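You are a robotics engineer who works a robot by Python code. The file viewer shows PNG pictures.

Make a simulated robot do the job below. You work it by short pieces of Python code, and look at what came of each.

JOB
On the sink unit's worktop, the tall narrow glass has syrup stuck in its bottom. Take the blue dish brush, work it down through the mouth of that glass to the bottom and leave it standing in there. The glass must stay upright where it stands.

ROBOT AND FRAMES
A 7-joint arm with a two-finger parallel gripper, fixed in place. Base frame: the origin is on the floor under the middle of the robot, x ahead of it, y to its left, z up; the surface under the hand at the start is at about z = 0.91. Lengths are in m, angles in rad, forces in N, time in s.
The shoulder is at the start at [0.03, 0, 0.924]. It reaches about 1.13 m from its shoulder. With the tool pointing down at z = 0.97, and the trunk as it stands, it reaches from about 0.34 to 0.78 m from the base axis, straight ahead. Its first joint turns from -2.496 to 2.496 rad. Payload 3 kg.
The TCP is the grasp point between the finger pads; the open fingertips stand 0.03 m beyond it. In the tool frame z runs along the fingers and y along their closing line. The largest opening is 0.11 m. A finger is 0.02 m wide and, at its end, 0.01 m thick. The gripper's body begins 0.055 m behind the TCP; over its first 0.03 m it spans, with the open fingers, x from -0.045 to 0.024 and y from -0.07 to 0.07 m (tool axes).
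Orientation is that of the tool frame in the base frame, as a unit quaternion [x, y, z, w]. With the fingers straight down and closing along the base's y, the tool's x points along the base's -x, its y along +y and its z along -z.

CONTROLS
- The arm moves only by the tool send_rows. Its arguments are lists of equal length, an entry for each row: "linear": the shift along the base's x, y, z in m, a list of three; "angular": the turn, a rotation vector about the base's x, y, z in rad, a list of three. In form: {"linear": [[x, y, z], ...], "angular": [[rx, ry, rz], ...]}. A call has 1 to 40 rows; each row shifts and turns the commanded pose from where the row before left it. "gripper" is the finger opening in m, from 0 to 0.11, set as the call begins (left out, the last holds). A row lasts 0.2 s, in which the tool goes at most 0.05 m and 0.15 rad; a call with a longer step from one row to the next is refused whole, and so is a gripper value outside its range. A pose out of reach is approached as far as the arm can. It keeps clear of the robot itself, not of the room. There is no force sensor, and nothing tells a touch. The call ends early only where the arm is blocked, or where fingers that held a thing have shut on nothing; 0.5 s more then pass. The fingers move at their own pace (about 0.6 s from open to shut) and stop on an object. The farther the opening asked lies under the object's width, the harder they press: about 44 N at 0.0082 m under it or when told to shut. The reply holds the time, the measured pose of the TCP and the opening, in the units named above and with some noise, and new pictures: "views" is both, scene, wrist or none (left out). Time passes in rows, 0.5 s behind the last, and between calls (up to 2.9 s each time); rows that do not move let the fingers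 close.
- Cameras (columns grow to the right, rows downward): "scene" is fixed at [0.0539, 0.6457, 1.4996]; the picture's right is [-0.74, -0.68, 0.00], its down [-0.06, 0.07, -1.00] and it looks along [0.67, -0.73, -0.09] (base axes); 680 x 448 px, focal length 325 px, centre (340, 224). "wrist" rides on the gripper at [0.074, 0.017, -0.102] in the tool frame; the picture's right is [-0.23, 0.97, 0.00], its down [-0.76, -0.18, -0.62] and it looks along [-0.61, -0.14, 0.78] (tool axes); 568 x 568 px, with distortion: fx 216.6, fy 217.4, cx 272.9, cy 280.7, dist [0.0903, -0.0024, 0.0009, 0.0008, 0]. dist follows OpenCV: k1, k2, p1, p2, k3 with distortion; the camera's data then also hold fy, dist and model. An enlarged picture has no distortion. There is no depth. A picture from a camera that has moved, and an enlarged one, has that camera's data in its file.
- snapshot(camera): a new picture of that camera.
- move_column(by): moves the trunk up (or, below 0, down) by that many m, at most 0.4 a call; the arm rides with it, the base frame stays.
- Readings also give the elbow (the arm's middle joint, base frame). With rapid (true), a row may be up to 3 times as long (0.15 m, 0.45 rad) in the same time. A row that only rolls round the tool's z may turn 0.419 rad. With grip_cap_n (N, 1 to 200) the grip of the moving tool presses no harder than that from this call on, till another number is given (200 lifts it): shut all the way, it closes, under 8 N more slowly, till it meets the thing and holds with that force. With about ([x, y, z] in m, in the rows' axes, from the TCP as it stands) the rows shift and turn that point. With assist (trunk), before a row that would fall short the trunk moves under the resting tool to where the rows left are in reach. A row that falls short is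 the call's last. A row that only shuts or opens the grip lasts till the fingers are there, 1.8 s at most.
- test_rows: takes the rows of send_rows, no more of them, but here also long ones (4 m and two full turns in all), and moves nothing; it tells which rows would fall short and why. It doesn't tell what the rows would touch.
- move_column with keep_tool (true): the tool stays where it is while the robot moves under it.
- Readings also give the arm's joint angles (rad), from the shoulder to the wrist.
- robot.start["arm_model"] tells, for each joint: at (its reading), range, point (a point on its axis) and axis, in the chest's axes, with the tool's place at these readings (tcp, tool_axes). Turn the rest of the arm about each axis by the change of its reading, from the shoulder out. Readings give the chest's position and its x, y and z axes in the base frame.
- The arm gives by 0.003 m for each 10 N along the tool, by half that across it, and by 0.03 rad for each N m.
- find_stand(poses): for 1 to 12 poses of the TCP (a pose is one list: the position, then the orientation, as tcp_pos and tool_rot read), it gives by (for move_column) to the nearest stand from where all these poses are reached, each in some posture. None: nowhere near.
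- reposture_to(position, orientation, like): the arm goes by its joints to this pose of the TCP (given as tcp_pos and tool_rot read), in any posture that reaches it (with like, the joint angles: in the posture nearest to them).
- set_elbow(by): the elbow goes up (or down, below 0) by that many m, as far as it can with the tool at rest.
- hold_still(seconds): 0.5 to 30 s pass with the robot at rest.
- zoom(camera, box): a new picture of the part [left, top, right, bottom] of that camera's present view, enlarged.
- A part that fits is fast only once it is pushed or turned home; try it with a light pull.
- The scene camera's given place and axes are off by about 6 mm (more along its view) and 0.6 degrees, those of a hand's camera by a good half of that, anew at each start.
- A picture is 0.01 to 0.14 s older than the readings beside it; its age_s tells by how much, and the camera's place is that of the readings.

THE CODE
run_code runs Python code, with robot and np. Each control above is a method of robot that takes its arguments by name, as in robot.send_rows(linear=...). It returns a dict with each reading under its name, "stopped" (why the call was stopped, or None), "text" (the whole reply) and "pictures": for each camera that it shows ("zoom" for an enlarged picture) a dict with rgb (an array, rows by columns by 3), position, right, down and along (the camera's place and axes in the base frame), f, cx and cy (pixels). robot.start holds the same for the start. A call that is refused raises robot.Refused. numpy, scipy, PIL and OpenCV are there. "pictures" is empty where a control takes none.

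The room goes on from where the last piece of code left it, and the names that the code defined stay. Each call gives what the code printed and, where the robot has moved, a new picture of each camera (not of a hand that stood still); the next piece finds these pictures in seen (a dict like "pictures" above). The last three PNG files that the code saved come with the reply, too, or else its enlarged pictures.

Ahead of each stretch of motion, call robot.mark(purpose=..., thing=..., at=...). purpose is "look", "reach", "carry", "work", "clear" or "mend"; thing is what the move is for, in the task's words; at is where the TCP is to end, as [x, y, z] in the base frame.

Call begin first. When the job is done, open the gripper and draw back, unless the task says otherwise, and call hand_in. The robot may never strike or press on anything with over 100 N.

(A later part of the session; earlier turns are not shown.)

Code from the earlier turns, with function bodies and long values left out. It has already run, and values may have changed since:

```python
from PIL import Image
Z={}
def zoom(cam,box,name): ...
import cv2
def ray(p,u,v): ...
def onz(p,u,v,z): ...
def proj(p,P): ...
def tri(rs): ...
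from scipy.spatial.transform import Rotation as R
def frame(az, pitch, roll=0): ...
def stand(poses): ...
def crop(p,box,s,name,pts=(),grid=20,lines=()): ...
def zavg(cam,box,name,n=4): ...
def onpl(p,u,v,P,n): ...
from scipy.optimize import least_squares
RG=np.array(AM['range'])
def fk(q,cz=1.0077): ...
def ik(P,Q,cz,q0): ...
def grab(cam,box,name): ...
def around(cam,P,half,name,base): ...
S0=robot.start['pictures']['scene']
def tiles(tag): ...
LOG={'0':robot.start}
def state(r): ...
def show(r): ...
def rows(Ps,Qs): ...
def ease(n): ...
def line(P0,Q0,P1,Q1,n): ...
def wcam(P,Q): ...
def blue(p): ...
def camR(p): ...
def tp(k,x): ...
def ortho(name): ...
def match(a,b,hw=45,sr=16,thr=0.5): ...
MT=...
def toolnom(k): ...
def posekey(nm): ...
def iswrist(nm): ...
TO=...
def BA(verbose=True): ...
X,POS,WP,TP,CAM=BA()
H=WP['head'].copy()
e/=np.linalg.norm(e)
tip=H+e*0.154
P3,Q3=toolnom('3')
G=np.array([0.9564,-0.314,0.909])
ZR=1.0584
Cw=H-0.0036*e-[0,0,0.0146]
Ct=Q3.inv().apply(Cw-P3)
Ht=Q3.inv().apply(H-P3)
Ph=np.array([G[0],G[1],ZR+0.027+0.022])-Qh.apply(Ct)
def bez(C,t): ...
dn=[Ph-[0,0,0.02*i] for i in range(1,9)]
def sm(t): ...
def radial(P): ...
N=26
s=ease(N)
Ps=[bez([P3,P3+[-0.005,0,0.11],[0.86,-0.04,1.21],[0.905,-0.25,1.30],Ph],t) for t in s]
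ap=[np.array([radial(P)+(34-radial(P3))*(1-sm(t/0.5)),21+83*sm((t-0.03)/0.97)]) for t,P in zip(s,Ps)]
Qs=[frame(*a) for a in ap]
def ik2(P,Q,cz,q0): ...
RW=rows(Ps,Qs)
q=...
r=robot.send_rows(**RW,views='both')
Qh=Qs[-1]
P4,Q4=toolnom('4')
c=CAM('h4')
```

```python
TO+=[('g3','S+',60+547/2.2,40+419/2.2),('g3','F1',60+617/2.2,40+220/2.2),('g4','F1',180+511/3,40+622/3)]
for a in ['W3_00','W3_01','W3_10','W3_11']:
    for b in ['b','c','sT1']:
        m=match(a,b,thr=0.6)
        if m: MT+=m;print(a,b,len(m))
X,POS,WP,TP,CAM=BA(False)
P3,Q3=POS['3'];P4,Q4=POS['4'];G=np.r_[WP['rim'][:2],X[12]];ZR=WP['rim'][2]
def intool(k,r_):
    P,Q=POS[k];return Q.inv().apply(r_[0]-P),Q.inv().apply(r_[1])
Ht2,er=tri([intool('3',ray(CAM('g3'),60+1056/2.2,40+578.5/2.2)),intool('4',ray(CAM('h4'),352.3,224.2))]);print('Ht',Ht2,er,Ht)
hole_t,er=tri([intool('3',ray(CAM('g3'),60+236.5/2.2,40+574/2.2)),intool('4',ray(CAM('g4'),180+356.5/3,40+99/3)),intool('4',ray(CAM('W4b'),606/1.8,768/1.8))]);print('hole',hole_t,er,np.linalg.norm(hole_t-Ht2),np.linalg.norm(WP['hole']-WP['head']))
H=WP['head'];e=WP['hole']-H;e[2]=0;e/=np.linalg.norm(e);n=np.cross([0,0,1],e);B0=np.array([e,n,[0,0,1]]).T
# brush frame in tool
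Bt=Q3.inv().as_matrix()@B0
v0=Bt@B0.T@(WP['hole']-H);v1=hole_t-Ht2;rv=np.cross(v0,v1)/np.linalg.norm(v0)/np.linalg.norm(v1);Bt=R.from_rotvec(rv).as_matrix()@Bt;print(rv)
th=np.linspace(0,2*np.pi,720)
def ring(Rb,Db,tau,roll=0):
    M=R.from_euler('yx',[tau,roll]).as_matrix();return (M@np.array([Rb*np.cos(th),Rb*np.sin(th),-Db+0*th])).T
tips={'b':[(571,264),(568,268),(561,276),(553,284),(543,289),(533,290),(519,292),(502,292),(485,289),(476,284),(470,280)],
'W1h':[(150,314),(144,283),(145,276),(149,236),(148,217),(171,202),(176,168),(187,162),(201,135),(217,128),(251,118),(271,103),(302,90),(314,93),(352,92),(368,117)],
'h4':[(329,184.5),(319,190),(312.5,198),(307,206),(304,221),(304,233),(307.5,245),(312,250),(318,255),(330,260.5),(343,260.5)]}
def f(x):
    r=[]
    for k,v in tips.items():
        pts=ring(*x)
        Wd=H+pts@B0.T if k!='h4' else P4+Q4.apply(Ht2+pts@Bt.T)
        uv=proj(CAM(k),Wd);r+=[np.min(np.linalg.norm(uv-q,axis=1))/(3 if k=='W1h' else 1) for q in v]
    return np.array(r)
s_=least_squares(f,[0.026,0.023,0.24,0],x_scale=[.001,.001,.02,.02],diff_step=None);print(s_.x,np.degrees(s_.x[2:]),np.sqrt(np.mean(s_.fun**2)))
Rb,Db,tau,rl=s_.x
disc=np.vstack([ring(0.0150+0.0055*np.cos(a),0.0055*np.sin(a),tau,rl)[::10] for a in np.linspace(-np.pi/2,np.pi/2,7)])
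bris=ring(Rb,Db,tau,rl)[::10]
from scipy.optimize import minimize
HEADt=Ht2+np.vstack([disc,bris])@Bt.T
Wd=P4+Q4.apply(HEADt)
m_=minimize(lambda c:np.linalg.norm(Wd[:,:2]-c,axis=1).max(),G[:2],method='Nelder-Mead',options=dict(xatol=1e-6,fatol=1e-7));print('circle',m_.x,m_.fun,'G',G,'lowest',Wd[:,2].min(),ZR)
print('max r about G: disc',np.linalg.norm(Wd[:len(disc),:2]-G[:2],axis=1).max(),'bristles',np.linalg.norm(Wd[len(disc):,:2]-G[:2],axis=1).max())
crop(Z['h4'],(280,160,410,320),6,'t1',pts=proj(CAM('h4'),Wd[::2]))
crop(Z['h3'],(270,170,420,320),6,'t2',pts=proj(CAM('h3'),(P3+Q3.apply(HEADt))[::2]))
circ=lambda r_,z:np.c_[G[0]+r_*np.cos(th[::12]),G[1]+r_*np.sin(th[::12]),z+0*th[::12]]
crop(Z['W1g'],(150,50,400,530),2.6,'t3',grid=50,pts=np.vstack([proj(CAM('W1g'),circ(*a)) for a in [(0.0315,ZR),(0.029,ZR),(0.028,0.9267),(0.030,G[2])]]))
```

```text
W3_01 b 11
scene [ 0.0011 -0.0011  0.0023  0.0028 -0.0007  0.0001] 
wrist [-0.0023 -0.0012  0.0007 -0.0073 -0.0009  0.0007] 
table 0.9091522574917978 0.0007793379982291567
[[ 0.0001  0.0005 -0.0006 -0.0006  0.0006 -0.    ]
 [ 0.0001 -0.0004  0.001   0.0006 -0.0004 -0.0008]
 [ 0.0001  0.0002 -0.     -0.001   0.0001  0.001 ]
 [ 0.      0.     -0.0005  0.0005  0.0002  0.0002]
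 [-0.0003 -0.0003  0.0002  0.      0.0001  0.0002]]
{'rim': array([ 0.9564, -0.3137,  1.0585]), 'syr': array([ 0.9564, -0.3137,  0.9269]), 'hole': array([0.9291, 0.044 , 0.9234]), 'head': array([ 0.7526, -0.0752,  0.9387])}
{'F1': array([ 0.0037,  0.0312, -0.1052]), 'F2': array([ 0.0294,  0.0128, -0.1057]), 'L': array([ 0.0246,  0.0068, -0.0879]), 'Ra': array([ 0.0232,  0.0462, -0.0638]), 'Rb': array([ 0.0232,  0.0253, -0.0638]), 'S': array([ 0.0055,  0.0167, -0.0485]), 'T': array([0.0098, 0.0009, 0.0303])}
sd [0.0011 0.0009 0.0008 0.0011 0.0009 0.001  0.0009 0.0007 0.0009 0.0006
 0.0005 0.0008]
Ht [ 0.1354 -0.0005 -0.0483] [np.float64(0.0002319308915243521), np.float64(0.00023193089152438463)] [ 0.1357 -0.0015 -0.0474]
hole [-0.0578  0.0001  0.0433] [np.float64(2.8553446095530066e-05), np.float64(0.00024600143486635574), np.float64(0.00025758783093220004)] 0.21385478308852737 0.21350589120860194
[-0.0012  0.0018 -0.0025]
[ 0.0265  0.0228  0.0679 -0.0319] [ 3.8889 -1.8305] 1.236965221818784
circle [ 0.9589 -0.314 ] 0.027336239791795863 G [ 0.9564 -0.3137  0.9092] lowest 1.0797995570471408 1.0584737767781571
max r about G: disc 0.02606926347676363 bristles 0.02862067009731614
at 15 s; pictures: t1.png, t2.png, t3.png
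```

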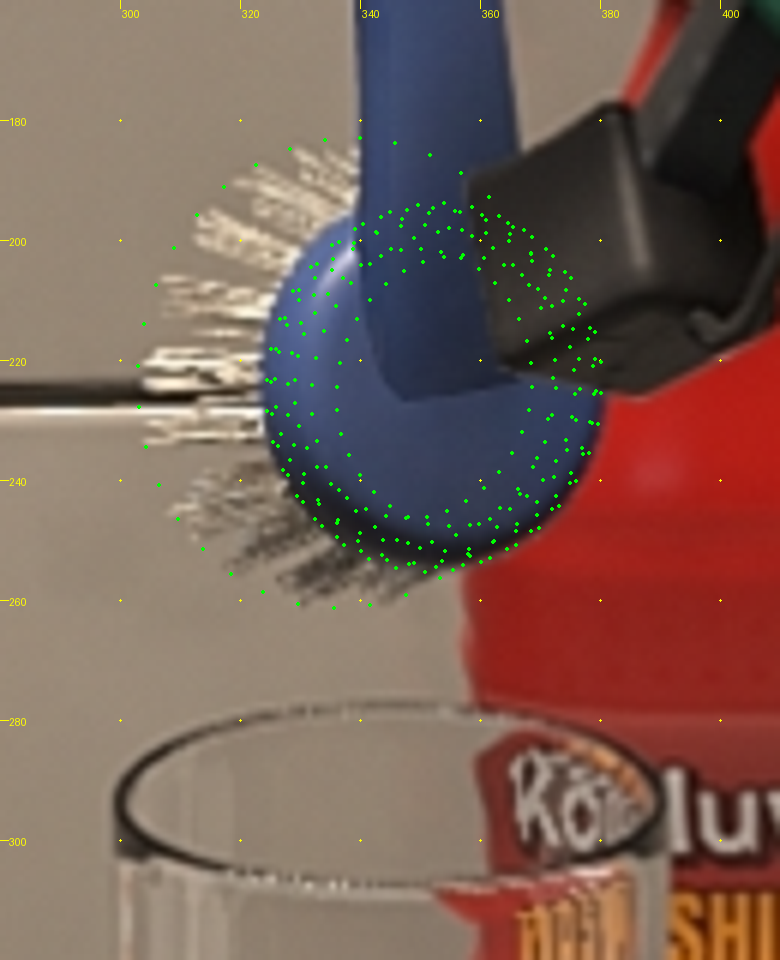

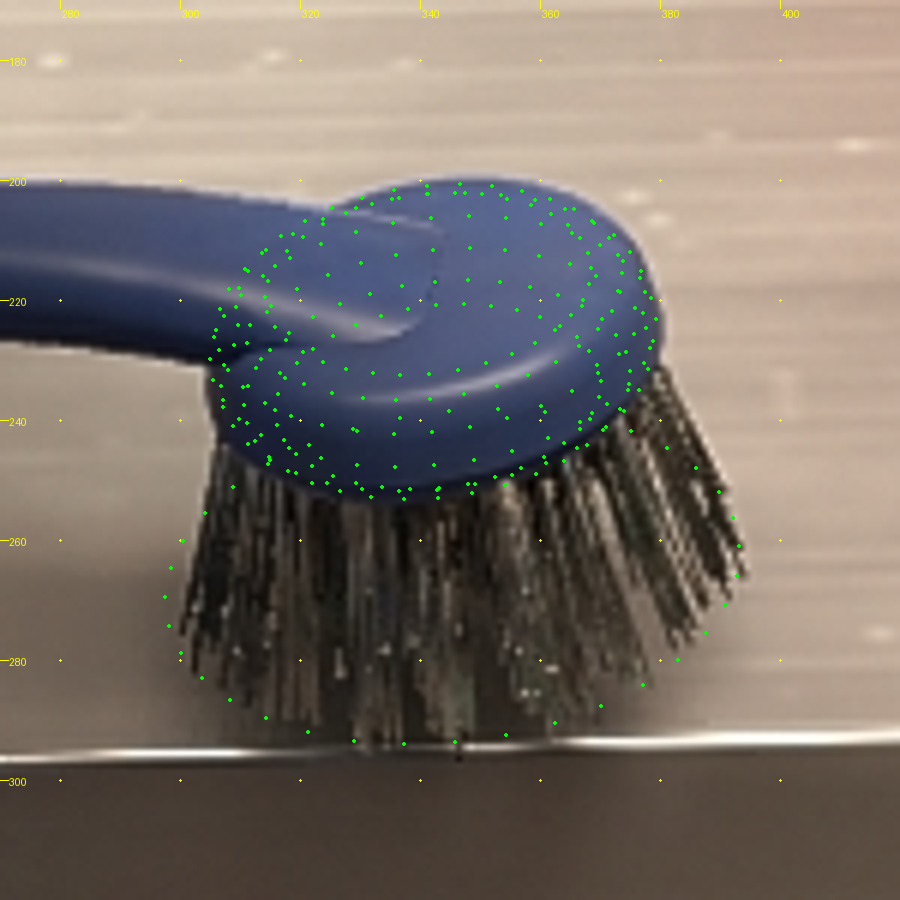

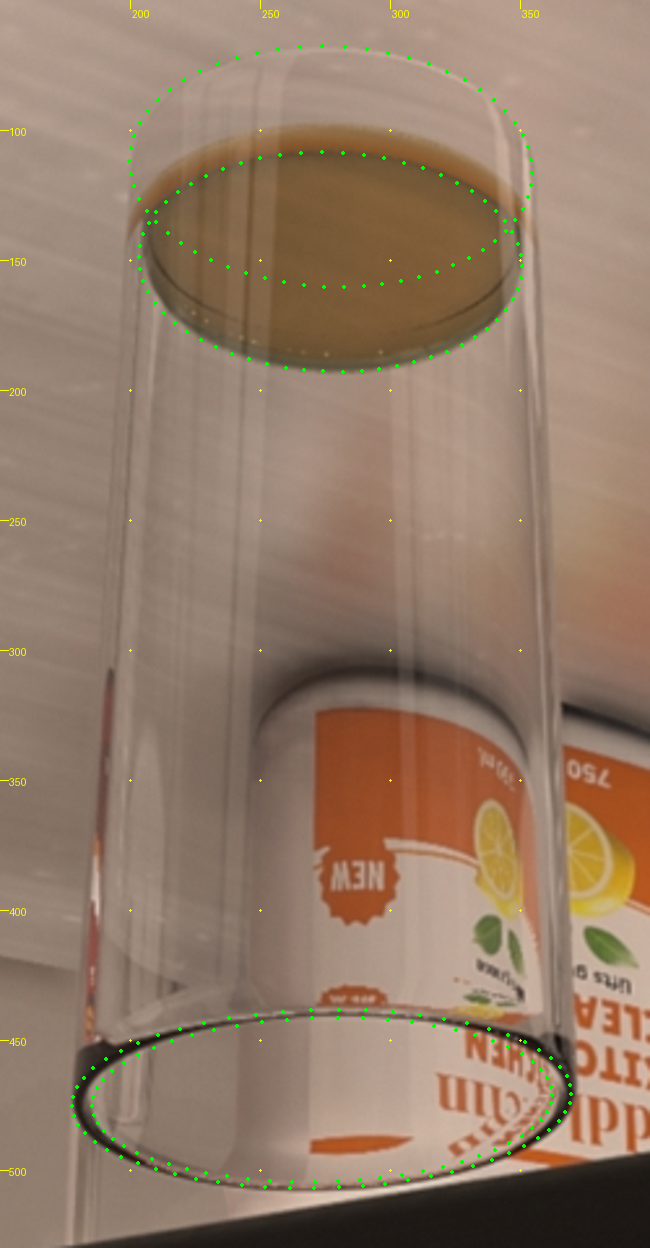

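```python
def now():
    Z['Wx']=robot.snapshot(camera='wrist')['pictures']['wrist'];return toolnom('x')
def centre(P,Q):
    Wd=P+Q.apply(HEADt)
    m_=minimize(lambda c:np.linalg.norm(Wd[:,:2]-c,axis=1).max(),Wd[:,:2].mean(0),method='Nelder-Mead',options=dict(xatol=1e-6,fatol=1e-7));return m_.x,Wd[:,2].min(),Wd
Pn,Qn=now();print(Pn-toolnom('4')[0]);c,zl,_=centre(Pn+(P4-toolnom('4')[0]),Qn);print(c,zl)
rad=np.array([np.cos(np.radians(-18.7)),np.sin(np.radians(-18.7))])
aim=G[:2]+0.0005*rad
d=np.r_[aim-c,ZR-0.007-zl];print(d)
Pend=Pn+np.r_[d[:2],0.922-zl]
robot.mark(purpose='work',thing='blue dish brush into the tall narrow glass',at=Pend.tolist())
Ps,Qs=line(Pn,Qn,Pn+d,Qn,5)
r=robot.send_rows(**rows(Ps,Qs));show(r);LOG['5']=r
def look(k):
    tiles('W'+k);P,Q=toolnom(k);c,zl,Wd=centre(P,Q);print('P',P,'centre-G',c-G[:2],'low',zl,'by readings',centre(*state(LOG[k]))[0]-G[:2],centre(*state(LOG[k]))[1])
    grab('scene',[280,268,393,342],'h'+k);around('scene',P+Q.apply([0.02,0,-0.04]),38,'g'+k,S0);around('wrist',tip,90,'W'+k+'b',Z['W3'])
    return P,Q,Wd
P5,Q5,Wd=look('5')
crop(Z['h5'],(260,90,420,270),6,'t1',pts=np.vstack([proj(CAM('h5'),Wd[len(disc)::2]),proj(CAM('h5'),circ(0.0315,ZR))[::2],proj(CAM('h5'),P5+Q5.apply(Ht2))]))
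```

```text
[0. 0. 0.]
[ 0.9589 -0.314 ] 1.0797999318602889
[-0.002   0.0001 -0.0283]
{'stopped': None, 'clock': 16.8, 'tcp_pos': [0.955, -0.3145, 1.2259], 'tool_rot': [0.097, 0.606, -0.125, 0.779], 'opening': 0.0241, 'joint angles': [0.098, 0.475, 0.164, 0.105, -0.222, -0.18, 0.169], 'elbow': [0.5183, -0.1521, 1.2212], 'chest position': [0.0024, -0.0007, 1.0968]}
P [ 0.9546 -0.3128  1.2251] centre-G [ 0.0001 -0.0013] low 1.0516908079730323 by readings [ 0.0004 -0.0026] 1.0524545866462425
at 17 s; pictures: scene, wrist, t1.png
```

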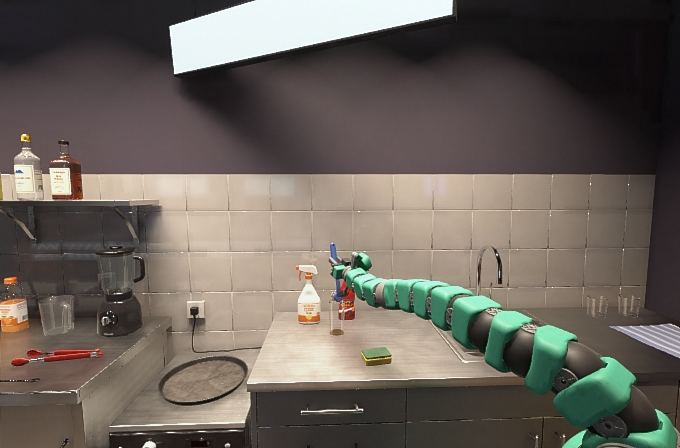

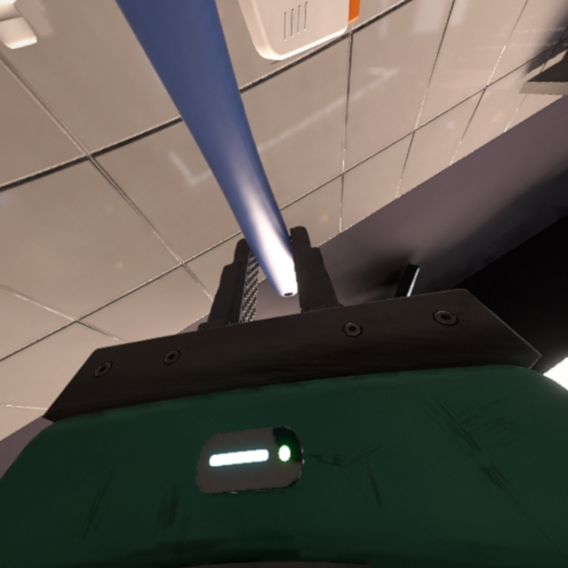

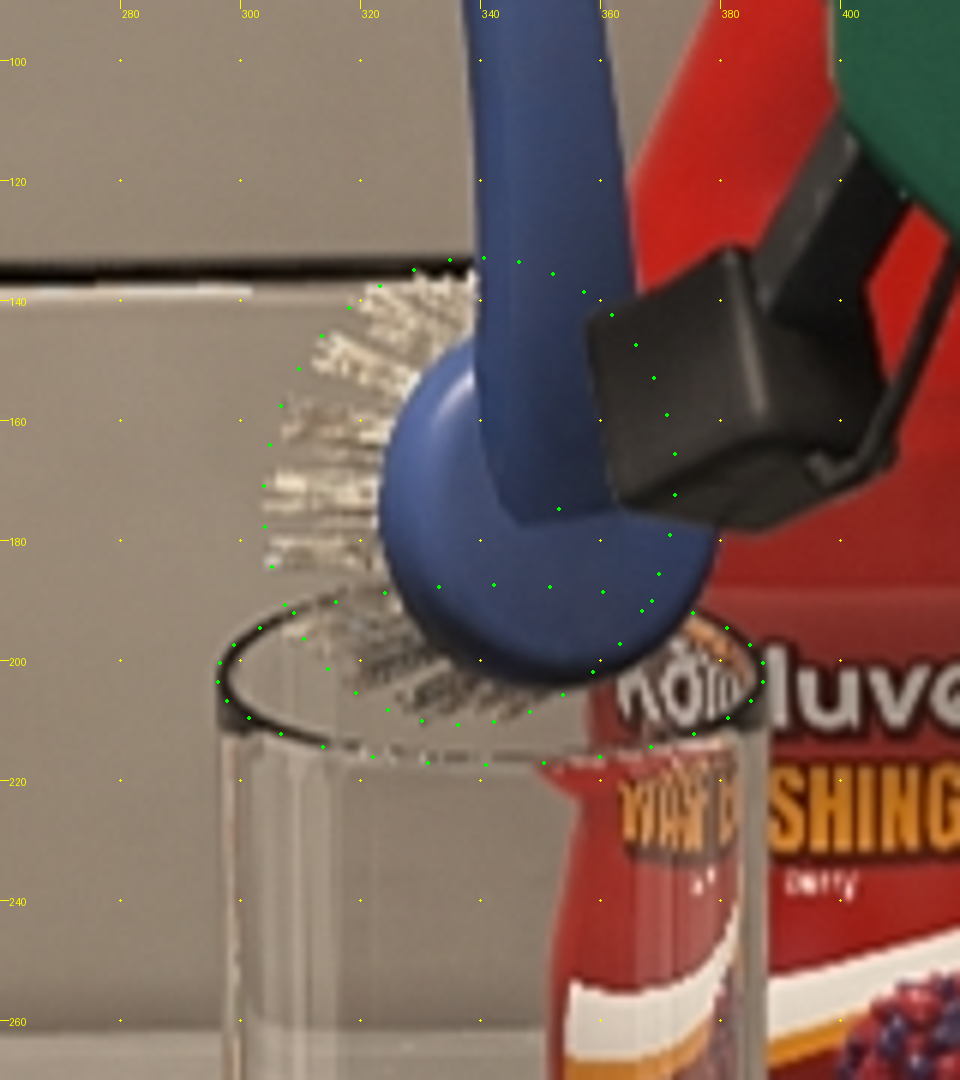

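```python
Ps,Qs=line(P5,Q5,P5+[0,0.0003,-0.04],Q5,9)
r=robot.send_rows(**rows(Ps,Qs));show(r);LOG['6']=r
P6,Q6,Wd=look('6')
def ov(k,P,Q,Wd,box=(260,150,420,448),s=4):
    c=CAM('h'+k);crop(Z['h'+k],box,s,'t1',pts=np.vstack([proj(c,Wd[len(disc)::2]),proj(c,circ(0.0315,ZR))[::2],proj(c,circ(0.03,G[2]))[::2],proj(c,P+Q.apply(Ht2))]))
ov('6',P6,Q6,Wd)
Image.fromarray(np.hstack([Z['W5b']['rgb'],Z['W6b']['rgb']])).save('t2.png')
```

```text
{'stopped': None, 'clock': 19.0, 'tcp_pos': [0.9551, -0.3133, 1.1854], 'tool_rot': [0.097, 0.606, -0.125, 0.78], 'opening': 0.0241, 'joint angles': [0.087, 0.494, 0.171, 0.108, -0.204, -0.201, 0.166], 'elbow': [0.5244, -0.1487, 1.1935], 'chest position': [0.0024, -0.0006, 1.0968]}
P [ 0.9538 -0.3128  1.1858] centre-G [-0.0004 -0.0011] low 1.0123707609185386 by readings [ 0.0007 -0.0014] 1.0119591724354895
at 19 s; pictures: scene, wrist, t1.png, t2.png
```

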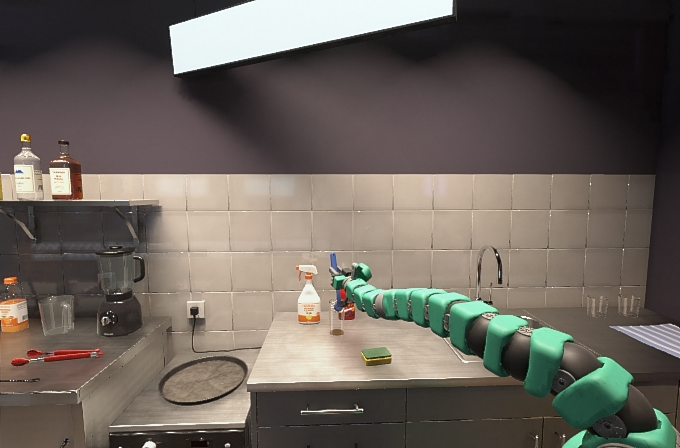

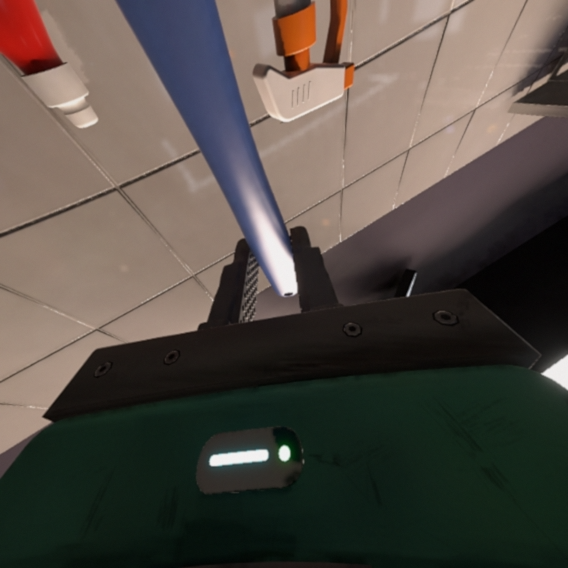

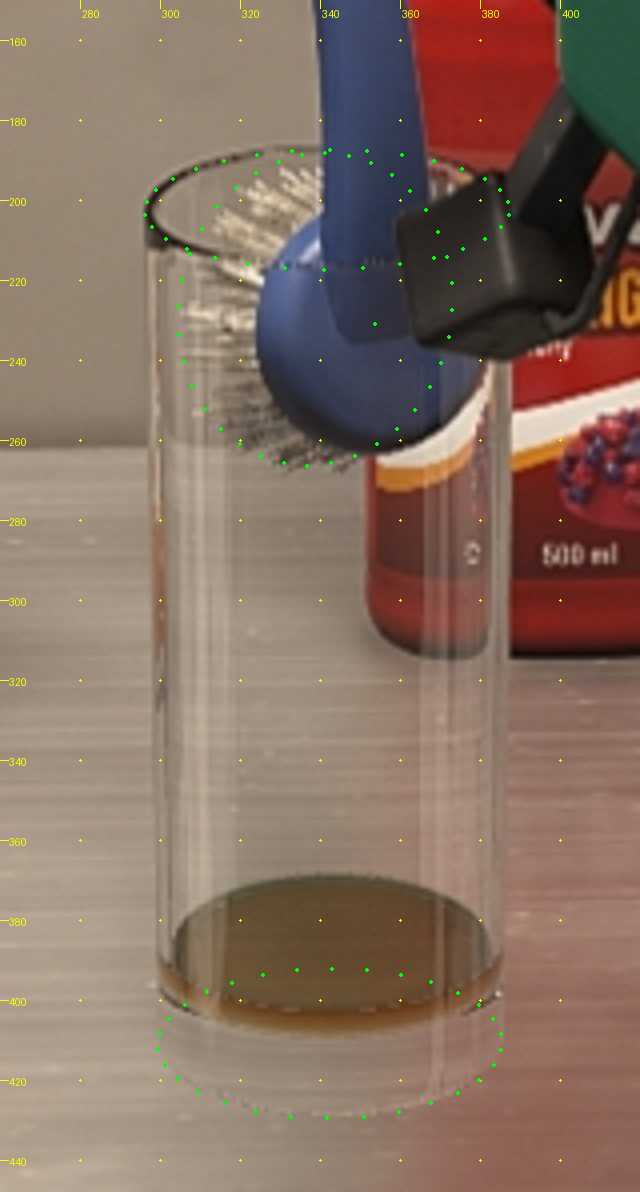

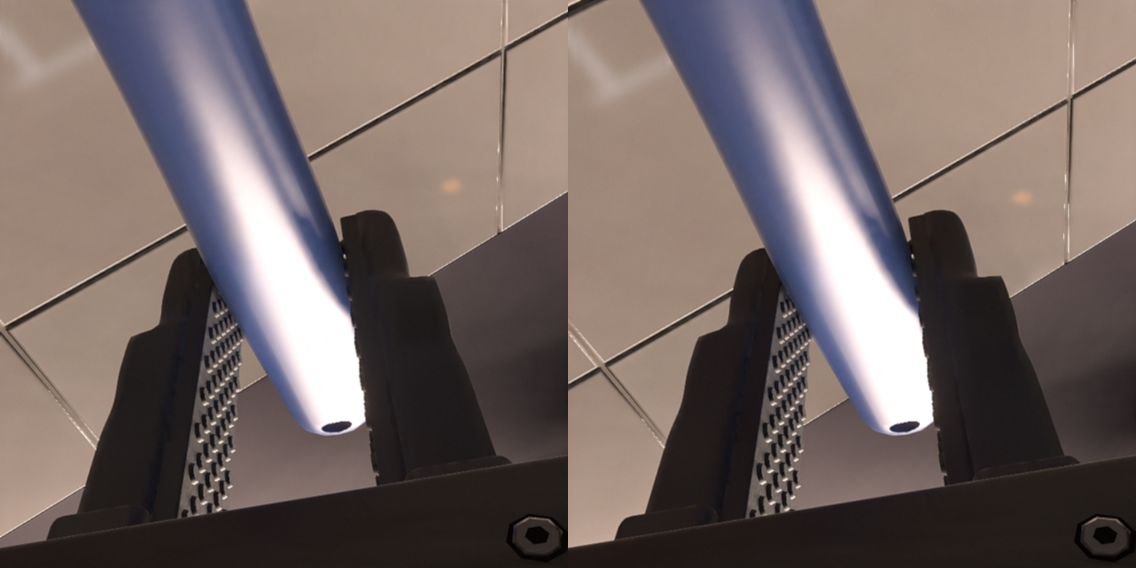

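```python
def shift(a,b,box):
    A=Z[a]['rgb'].astype('float32').mean(2);B=Z[b]['rgb'].astype('float32').mean(2);x0,y0,x1,y1=box
    up=lambda I:cv2.resize(I,None,fx=5,fy=5,interpolation=cv2.INTER_CUBIC)
    c=cv2.matchTemplate(up(B[y0-8:y1+8,x0-8:x1+8]),up(A[y0:y1,x0:x1]),cv2.TM_CCOEFF_NORMED);y,x=np.unravel_index(c.argmax(),c.shape);return (x/5-8,y/5-8,float(c.max()))
print(shift('h5','h6',(290,196,303,220)),shift('h5','h6',(295,365,392,412)))
Ps,Qs=line(P6,Q6,P6+[0.0002,0.0007,-0.0885],Q6,15)
r=robot.send_rows(**rows(Ps,Qs));show(r);LOG['7']=r
P7,Q7,Wd=look('7')
ov('7',P7,Q7,Wd,box=(250,100,450,448),s=3.4)
print(shift('h5','h7',(290,196,303,220)),shift('h5','h7',(295,395,392,432)),shift('W5b','W7b',(300,400,360,445)))
Image.fromarray(np.hstack([Z['W5b']['rgb'],Z['W7b']['rgb']])).save('t2.png')
crop(Z['h7'],(280,300,410,440),7,'t3')
```

```text
(np.float64(0.0), np.float64(0.0), 0.9985542297363281) (np.float64(0.0), np.float64(0.0), 0.9972110390663147)
{'stopped': None, 'clock': 22.2, 'tcp_pos': [0.9524, -0.312, 1.102], 'tool_rot': [0.096, 0.602, -0.126, 0.783], 'opening': 0.0241, 'joint angles': [0.077, 0.557, 0.173, 0.08, -0.143, -0.227, 0.169], 'elbow': [0.5279, -0.1472, 1.118], 'chest position': [0.0016, 0.0004, 1.0973]}
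P [ 0.9515 -0.3109  1.1001] centre-G [-0.0013  0.0002] low 0.9267666901261761 by readings [-0.0006 -0.0008] 0.9286128746691313
(np.float64(0.5999999999999996), np.float64(0.1999999999999993), 0.9908673763275146) (np.float64(0.8000000000000007), np.float64(0.8000000000000007), 0.8747745752334595) (np.float64(0.0), np.float64(0.0), 0.9940744638442993)
at 22 s; pictures: scene, wrist, t1.png, t2.png, t3.png
```

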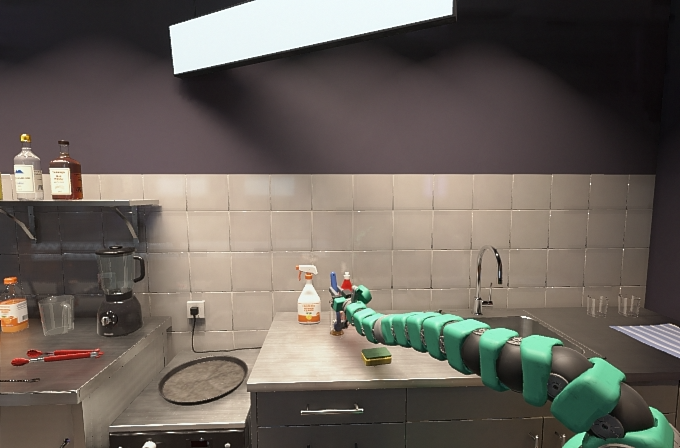

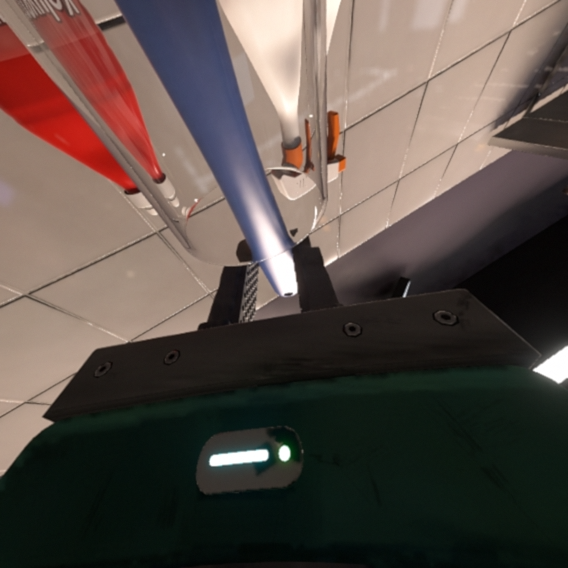

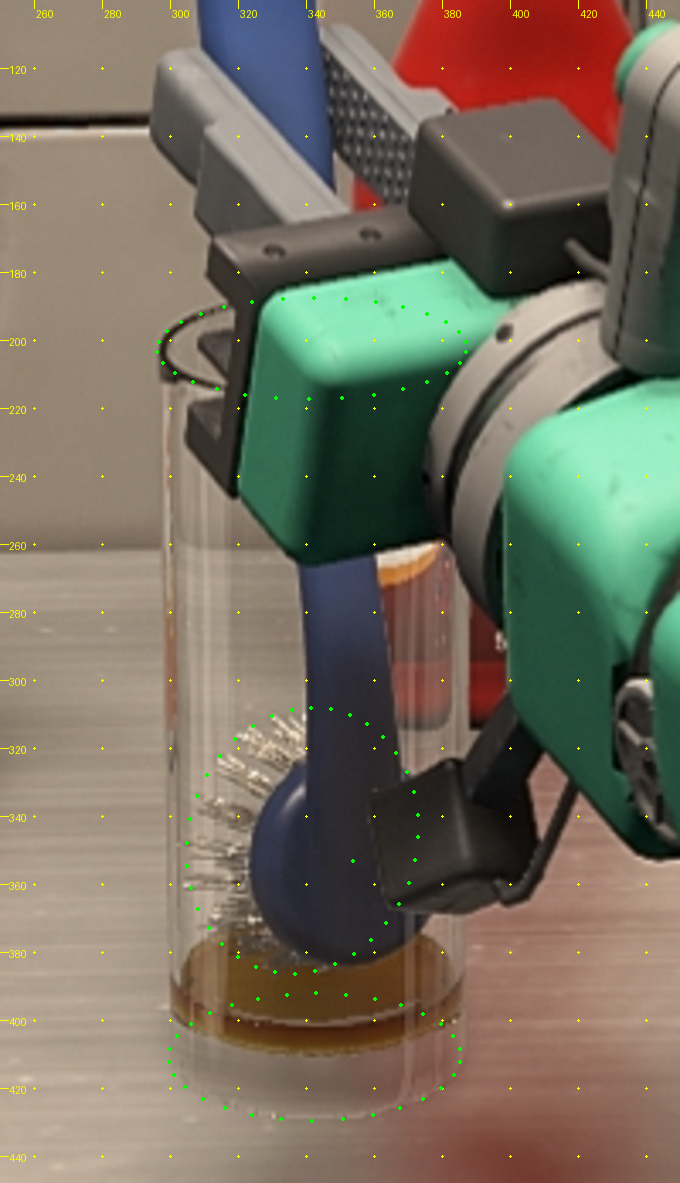

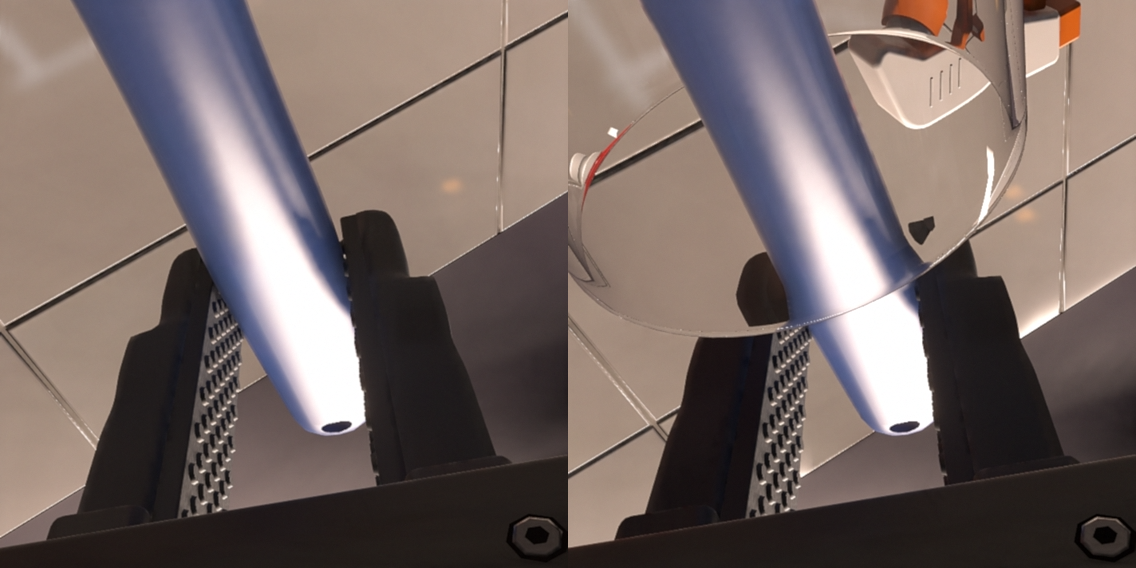

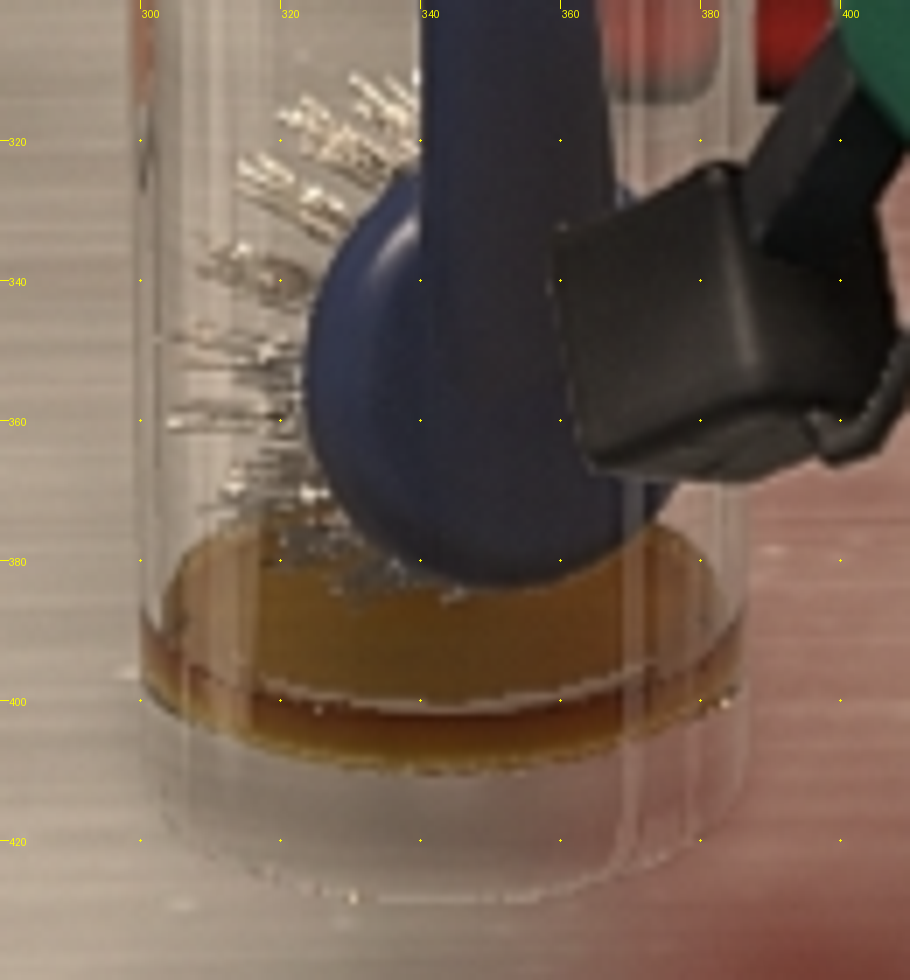

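```python
for k in '234567':
    p,M,_=fk(LOG[k]['joint angles'],1.0968);P,Q=toolnom(k)
    print(k,LOG[k]['chest position'],LOG[k]['chest axes'][0],'fk',p,'cam',P,'read',LOG[k]['tcp_pos'],'pitch fk',round(np.degrees(np.arccos(-M[2,2])),2),'pitch',round(np.degrees(np.arccos(-Q.as_matrix()[2,2])),2))
Pn,Qn=now();print(Pn-P7)
grab('scene',[280,268,393,342],'h7b');print(shift('h7','h7b',(315,330,380,392)))
ims=[cv2.resize(Z[k]['rgb'][330:440,285:400],None,fx=5,fy=5,interpolation=cv2.INTER_CUBIC) for k in ('h6','h7b')]
Image.fromarray(np.hstack(ims)).save('t1.png')
for z in (0.921,0.923,0.925,0.927): print(z,proj(CAM('h7'),circ(0.028,z))[:,1].min(),proj(CAM('h7'),circ(0.028,z))[:,1].max(),proj(CAM('W1g'),circ(0.028,z))[:,1].min(),proj(CAM('W1g'),circ(0.028,z))[:,1].max())
```

```text
2 [0.0005, -0.0006, 1.0969] [1.0, -0.0001, -0.0008] fk [ 0.8532 -0.0121  1.0031] cam [ 0.8532 -0.0105  1.0009] read [0.8528, -0.0105, 1.001] pitch fk 20.81 pitch 20.71
3 [0.0026, -0.0006, 1.0968] [1.0, 0.0, -0.0011] fk [0.8701 0.0064 0.9432] cam [0.8708 0.0063 0.9433] read [0.8702, 0.0059, 0.9423] pitch fk 21.02 pitch 21.13
4 [0.0024, -0.0006, 1.0968] [1.0, 0.0, -0.0009] fk [ 0.9569 -0.3126  1.2551] cam [ 0.9573 -0.3114  1.2531] read [0.957, -0.3126, 1.2541] pitch fk 104.16 pitch 104.34
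5 [0.0024, -0.0007, 1.0968] [1.0, 0.0, -0.001] fk [ 0.9543 -0.3138  1.2281] cam [ 0.9546 -0.3128  1.2251] read [0.955, -0.3145, 1.2259] pitch fk 104.37 pitch 104.32
6 [0.0024, -0.0006, 1.0968] [1.0, 0.0, -0.0009] fk [ 0.9539 -0.3125  1.1859] cam [ 0.9538 -0.3128  1.1858] read [0.9551, -0.3133, 1.1854] pitch fk 104.13 pitch 104.4
7 [0.0016, 0.0004, 1.0973] [1.0, 0.0, -0.0004] fk [ 0.952  -0.3123  1.1   ] cam [ 0.9515 -0.3109  1.1001] read [0.9524, -0.312, 1.102] pitch fk 104.74 pitch 104.99
[0. 0. 0.]
(np.float64(0.0), np.float64(0.0), 0.999327540397644)
0.921 377.32719932091106 411.5590021462997 96.27588056026613 181.32211040985098
0.923 374.61305221804696 408.7361466904583 100.57777771094291 185.38400940936623
0.925 371.8981935823256 405.9125202844001 104.89835629224572 189.461876191379
0.927 369.18262313391017 403.0881226122507 109.23773825802269 193.55580509805145
at 22 s; pictures: t1.png
```

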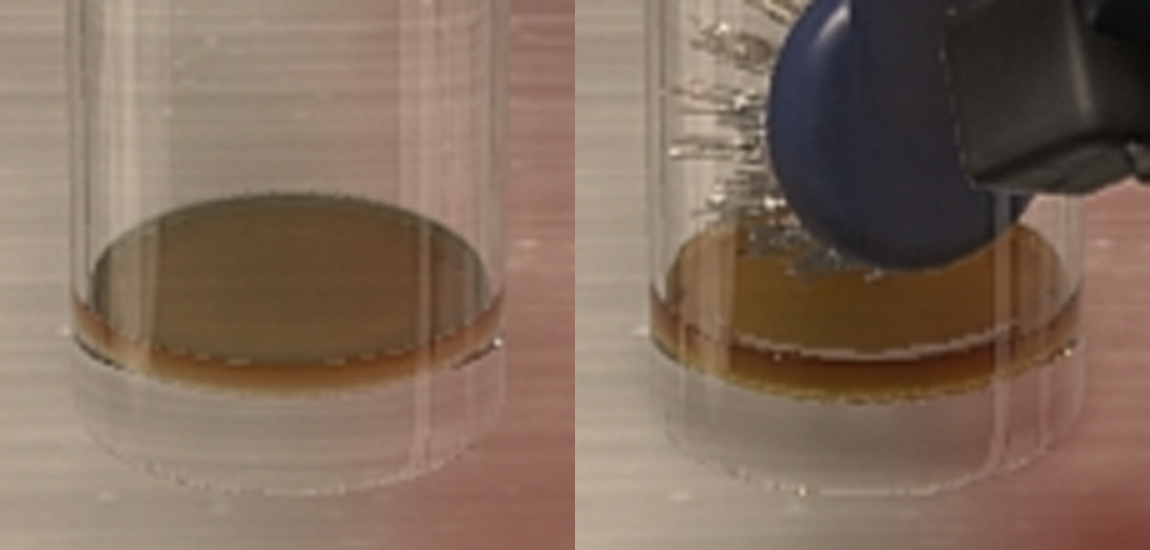

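```python
Ps,Qs=line(P7,Q7,P7+[0,0,-0.003],Q7,3)
r=robot.send_rows(**rows(Ps,Qs));show(r);LOG['8']=r;print(r['chest axes'][0])
P8,Q8,Wd=look('8')
print('pitch',np.degrees(np.arccos(-Q8.as_matrix()[2,2])))
print('head',shift('h7','h8',(315,330,355,392)),'rim',shift('h5','h8',(290,196,303,220)),'base',shift('h7','h8',(295,395,392,432)),'grip',shift('W5b','W8b',(300,400,360,445)))
ims=[cv2.resize(Z[k]['rgb'][300:440,285:400],None,fx=5,fy=5,interpolation=cv2.INTER_CUBIC) for k in ('h7','h8')]
Image.fromarray(np.hstack(ims)).save('t1.png')
```

```text
{'stopped': None, 'clock': 23.2, 'tcp_pos': [0.9524, -0.3107, 1.0993], 'tool_rot': [0.095, 0.604, -0.127, 0.781], 'opening': 0.0241, 'joint angles': [0.079, 0.559, 0.171, 0.075, -0.143, -0.222, 0.168], 'elbow': [0.5288, -0.1489, 1.1139], 'chest position': [0.0014, 0.0004, 1.0972]}
[1.0, 0.0, -0.0002]
P [ 0.9529 -0.3094  1.0982] centre-G [-0.001   0.0015] low 0.9248116026750657 by readings [-0.0015  0.0003] 0.9258923312352695
pitch 104.628914810616
head (np.float64(-0.20000000000000018), np.float64(2.4000000000000004), 0.9454782605171204) rim (np.float64(0.5999999999999996), np.float64(0.1999999999999993), 0.9896956086158752) base (np.float64(0.0), np.float64(0.0), 0.9976180791854858) grip (np.float64(0.0), np.float64(0.0), 0.992714524269104)
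at 23 s; pictures: scene, wrist, t1.png
```

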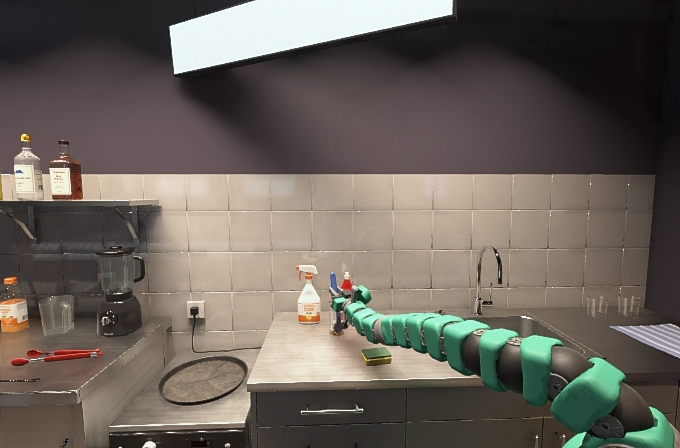

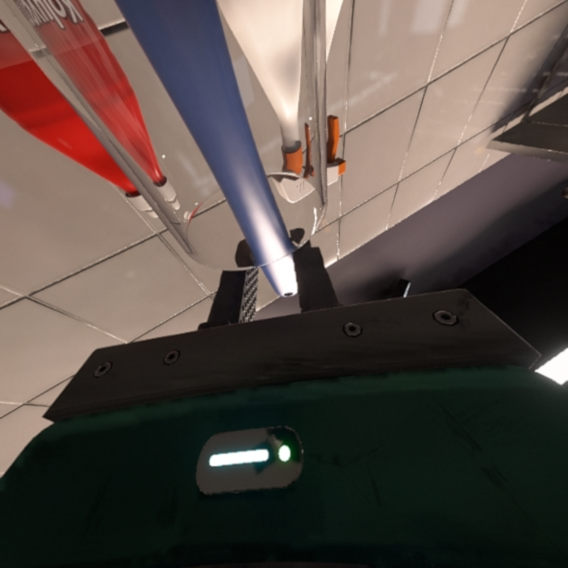

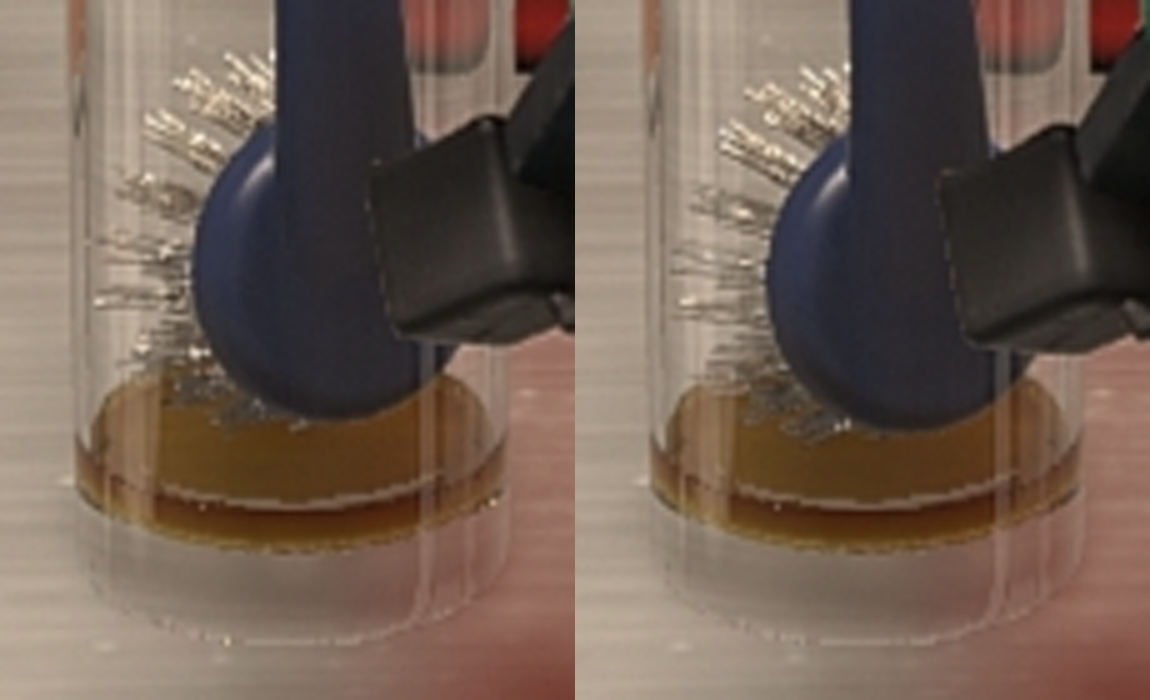

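```python
Ps,Qs=line(P8,Q8,P8+[0,0,-0.0035],Q8,3)
r=robot.send_rows(**rows(Ps,Qs));show(r);LOG['9']=r;print(r['chest axes'][0])
P9,Q9,Wd=look('9')
print('pitch',np.degrees(np.arccos(-Q9.as_matrix()[2,2])))
print('head',shift('h8','h9',(315,330,355,392)),'rim',shift('h5','h9',(290,196,303,220)),'base',shift('h7','h9',(295,395,392,432)),'grip',shift('W5b','W9b',(300,400,360,445)))
ims=[cv2.resize(Z[k]['rgb'][300:440,285:400],None,fx=5,fy=5,interpolation=cv2.INTER_CUBIC) for k in ('h8','h9')]
Image.fromarray(np.hstack(ims)).save('t1.png')
```

```text
{'stopped': None, 'clock': 24.0, 'tcp_pos': [0.953, -0.3114, 1.0976], 'tool_rot': [0.097, 0.603, -0.127, 0.782], 'opening': 0.0241, 'joint angles': [0.08, 0.562, 0.171, 0.073, -0.14, -0.222, 0.171], 'elbow': [0.5278, -0.1502, 1.1159], 'chest position': [0.0012, 0.0005, 1.0973]}
[1.0, 0.0, 0.0]
P [ 0.9528 -0.3098  1.0973] centre-G [-0.0005  0.0017] low 0.9239246556962492 by readings [-0.0004 -0.    ] 0.9241969975888747
pitch 104.77309201527173
head (np.float64(0.0), np.float64(2.8000000000000007), 0.9508679509162903) rim (np.float64(0.5999999999999996), np.float64(0.1999999999999993), 0.9907749891281128) base (np.float64(0.0), np.float64(0.40000000000000036), 0.9859163761138916) grip (np.float64(-0.20000000000000018), np.float64(-0.20000000000000018), 0.9893843531608582)
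at 24 s; pictures: scene, wrist, t1.png
```

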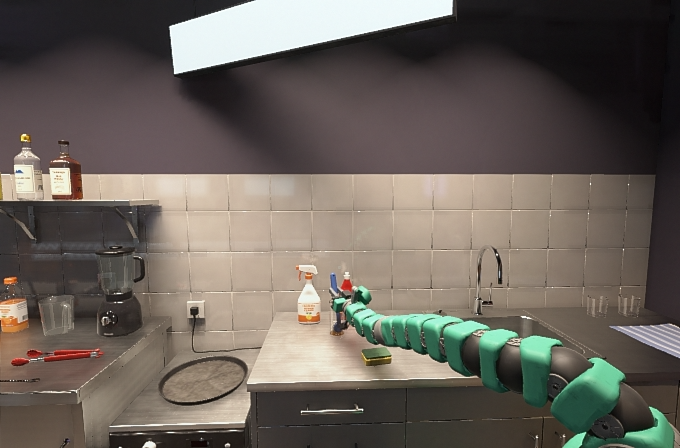

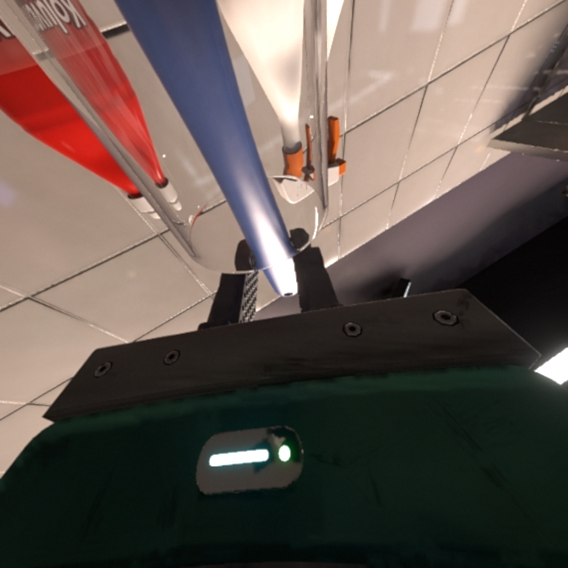

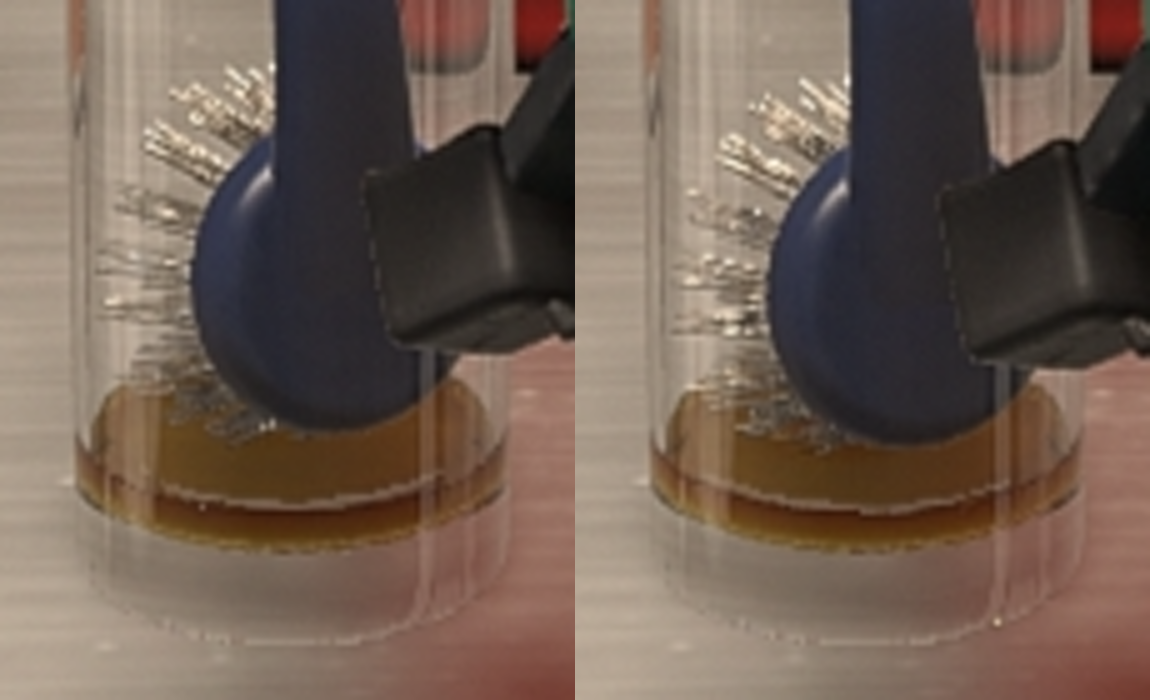

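```python
Pout=P9+np.r_[-0.14*rad,0.05]
Ps,Qs=line(P9,Q9,Pout,Q9,8)
t=robot.test_rows(**rows(Ps,Qs))['text'];print(t)
robot.mark(purpose='clear',thing='blue dish brush',at=Pout.tolist())
r=robot.send_rows(linear=[[0,0,0.002]]*2,angular=[[0,0,0]]*2);show(r);print(r['chest axes'][0])
r=robot.send_rows(linear=[[0,0,0]],angular=[[0,0,0]],gripper=0.10,views='wrist');show(r)
Image.fromarray(r['pictures']['wrist']['rgb']).save('t2.png')
if t.startswith('every') and r['opening']>0.09:
    r=robot.send_rows(**rows(Ps,Qs));show(r)
grab('scene',[280,268,393,342],'hA')
print('head',shift('h9','hA',(315,330,355,392)),'rim',shift('h5','hA',(290,196,303,220)),'base',shift('h5','hA',(295,395,392,432)))
crop(Z['hA'],(230,0,460,448),2.6,'t1')
```

```text
every row is in reach
{'stopped': None, 'clock': 25.0, 'tcp_pos': [0.9544, -0.3123, 1.0979], 'tool_rot': [0.097, 0.605, -0.126, 0.78], 'opening': 0.0241, 'joint angles': [0.08, 0.56, 0.171, 0.075, -0.141, -0.222, 0.171], 'elbow': [0.5269, -0.1498, 1.1139], 'chest position': [0.0018, 0.0003, 1.0971]}
[1.0, 0.0, -0.0006]
{'stopped': None, 'clock': 25.8, 'tcp_pos': [0.9543, -0.3114, 1.0957], 'tool_rot': [0.097, 0.605, -0.126, 0.78], 'opening': 0.0998, 'joint angles': [0.08, 0.56, 0.171, 0.075, -0.141, -0.222, 0.171], 'elbow': [0.5269, -0.1498, 1.1139], 'chest position': [0.0021, 0.0003, 1.0972]}
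{'stopped': None, 'clock': 27.9, 'tcp_pos': [0.8209, -0.2671, 1.147], 'tool_rot': [0.097, 0.606, -0.126, 0.779], 'opening': 0.0998, 'joint angles': [0.093, 0.344, 0.265, 0.389, -0.302, -0.426, -0.117], 'elbow': [0.4442, -0.1668, 1.2687], 'chest position': [0.002, 0.0002, 1.0972]}
head (np.float64(0.0), np.float64(-0.20000000000000018), 0.951241135597229) rim (np.float64(0.5999999999999996), np.float64(0.1999999999999993), 0.9905816912651062) base (np.float64(0.1999999999999993), np.float64(0.5999999999999996), 0.787672221660614)
at 28 s; pictures: scene, wrist, t2.png, t1.png
```

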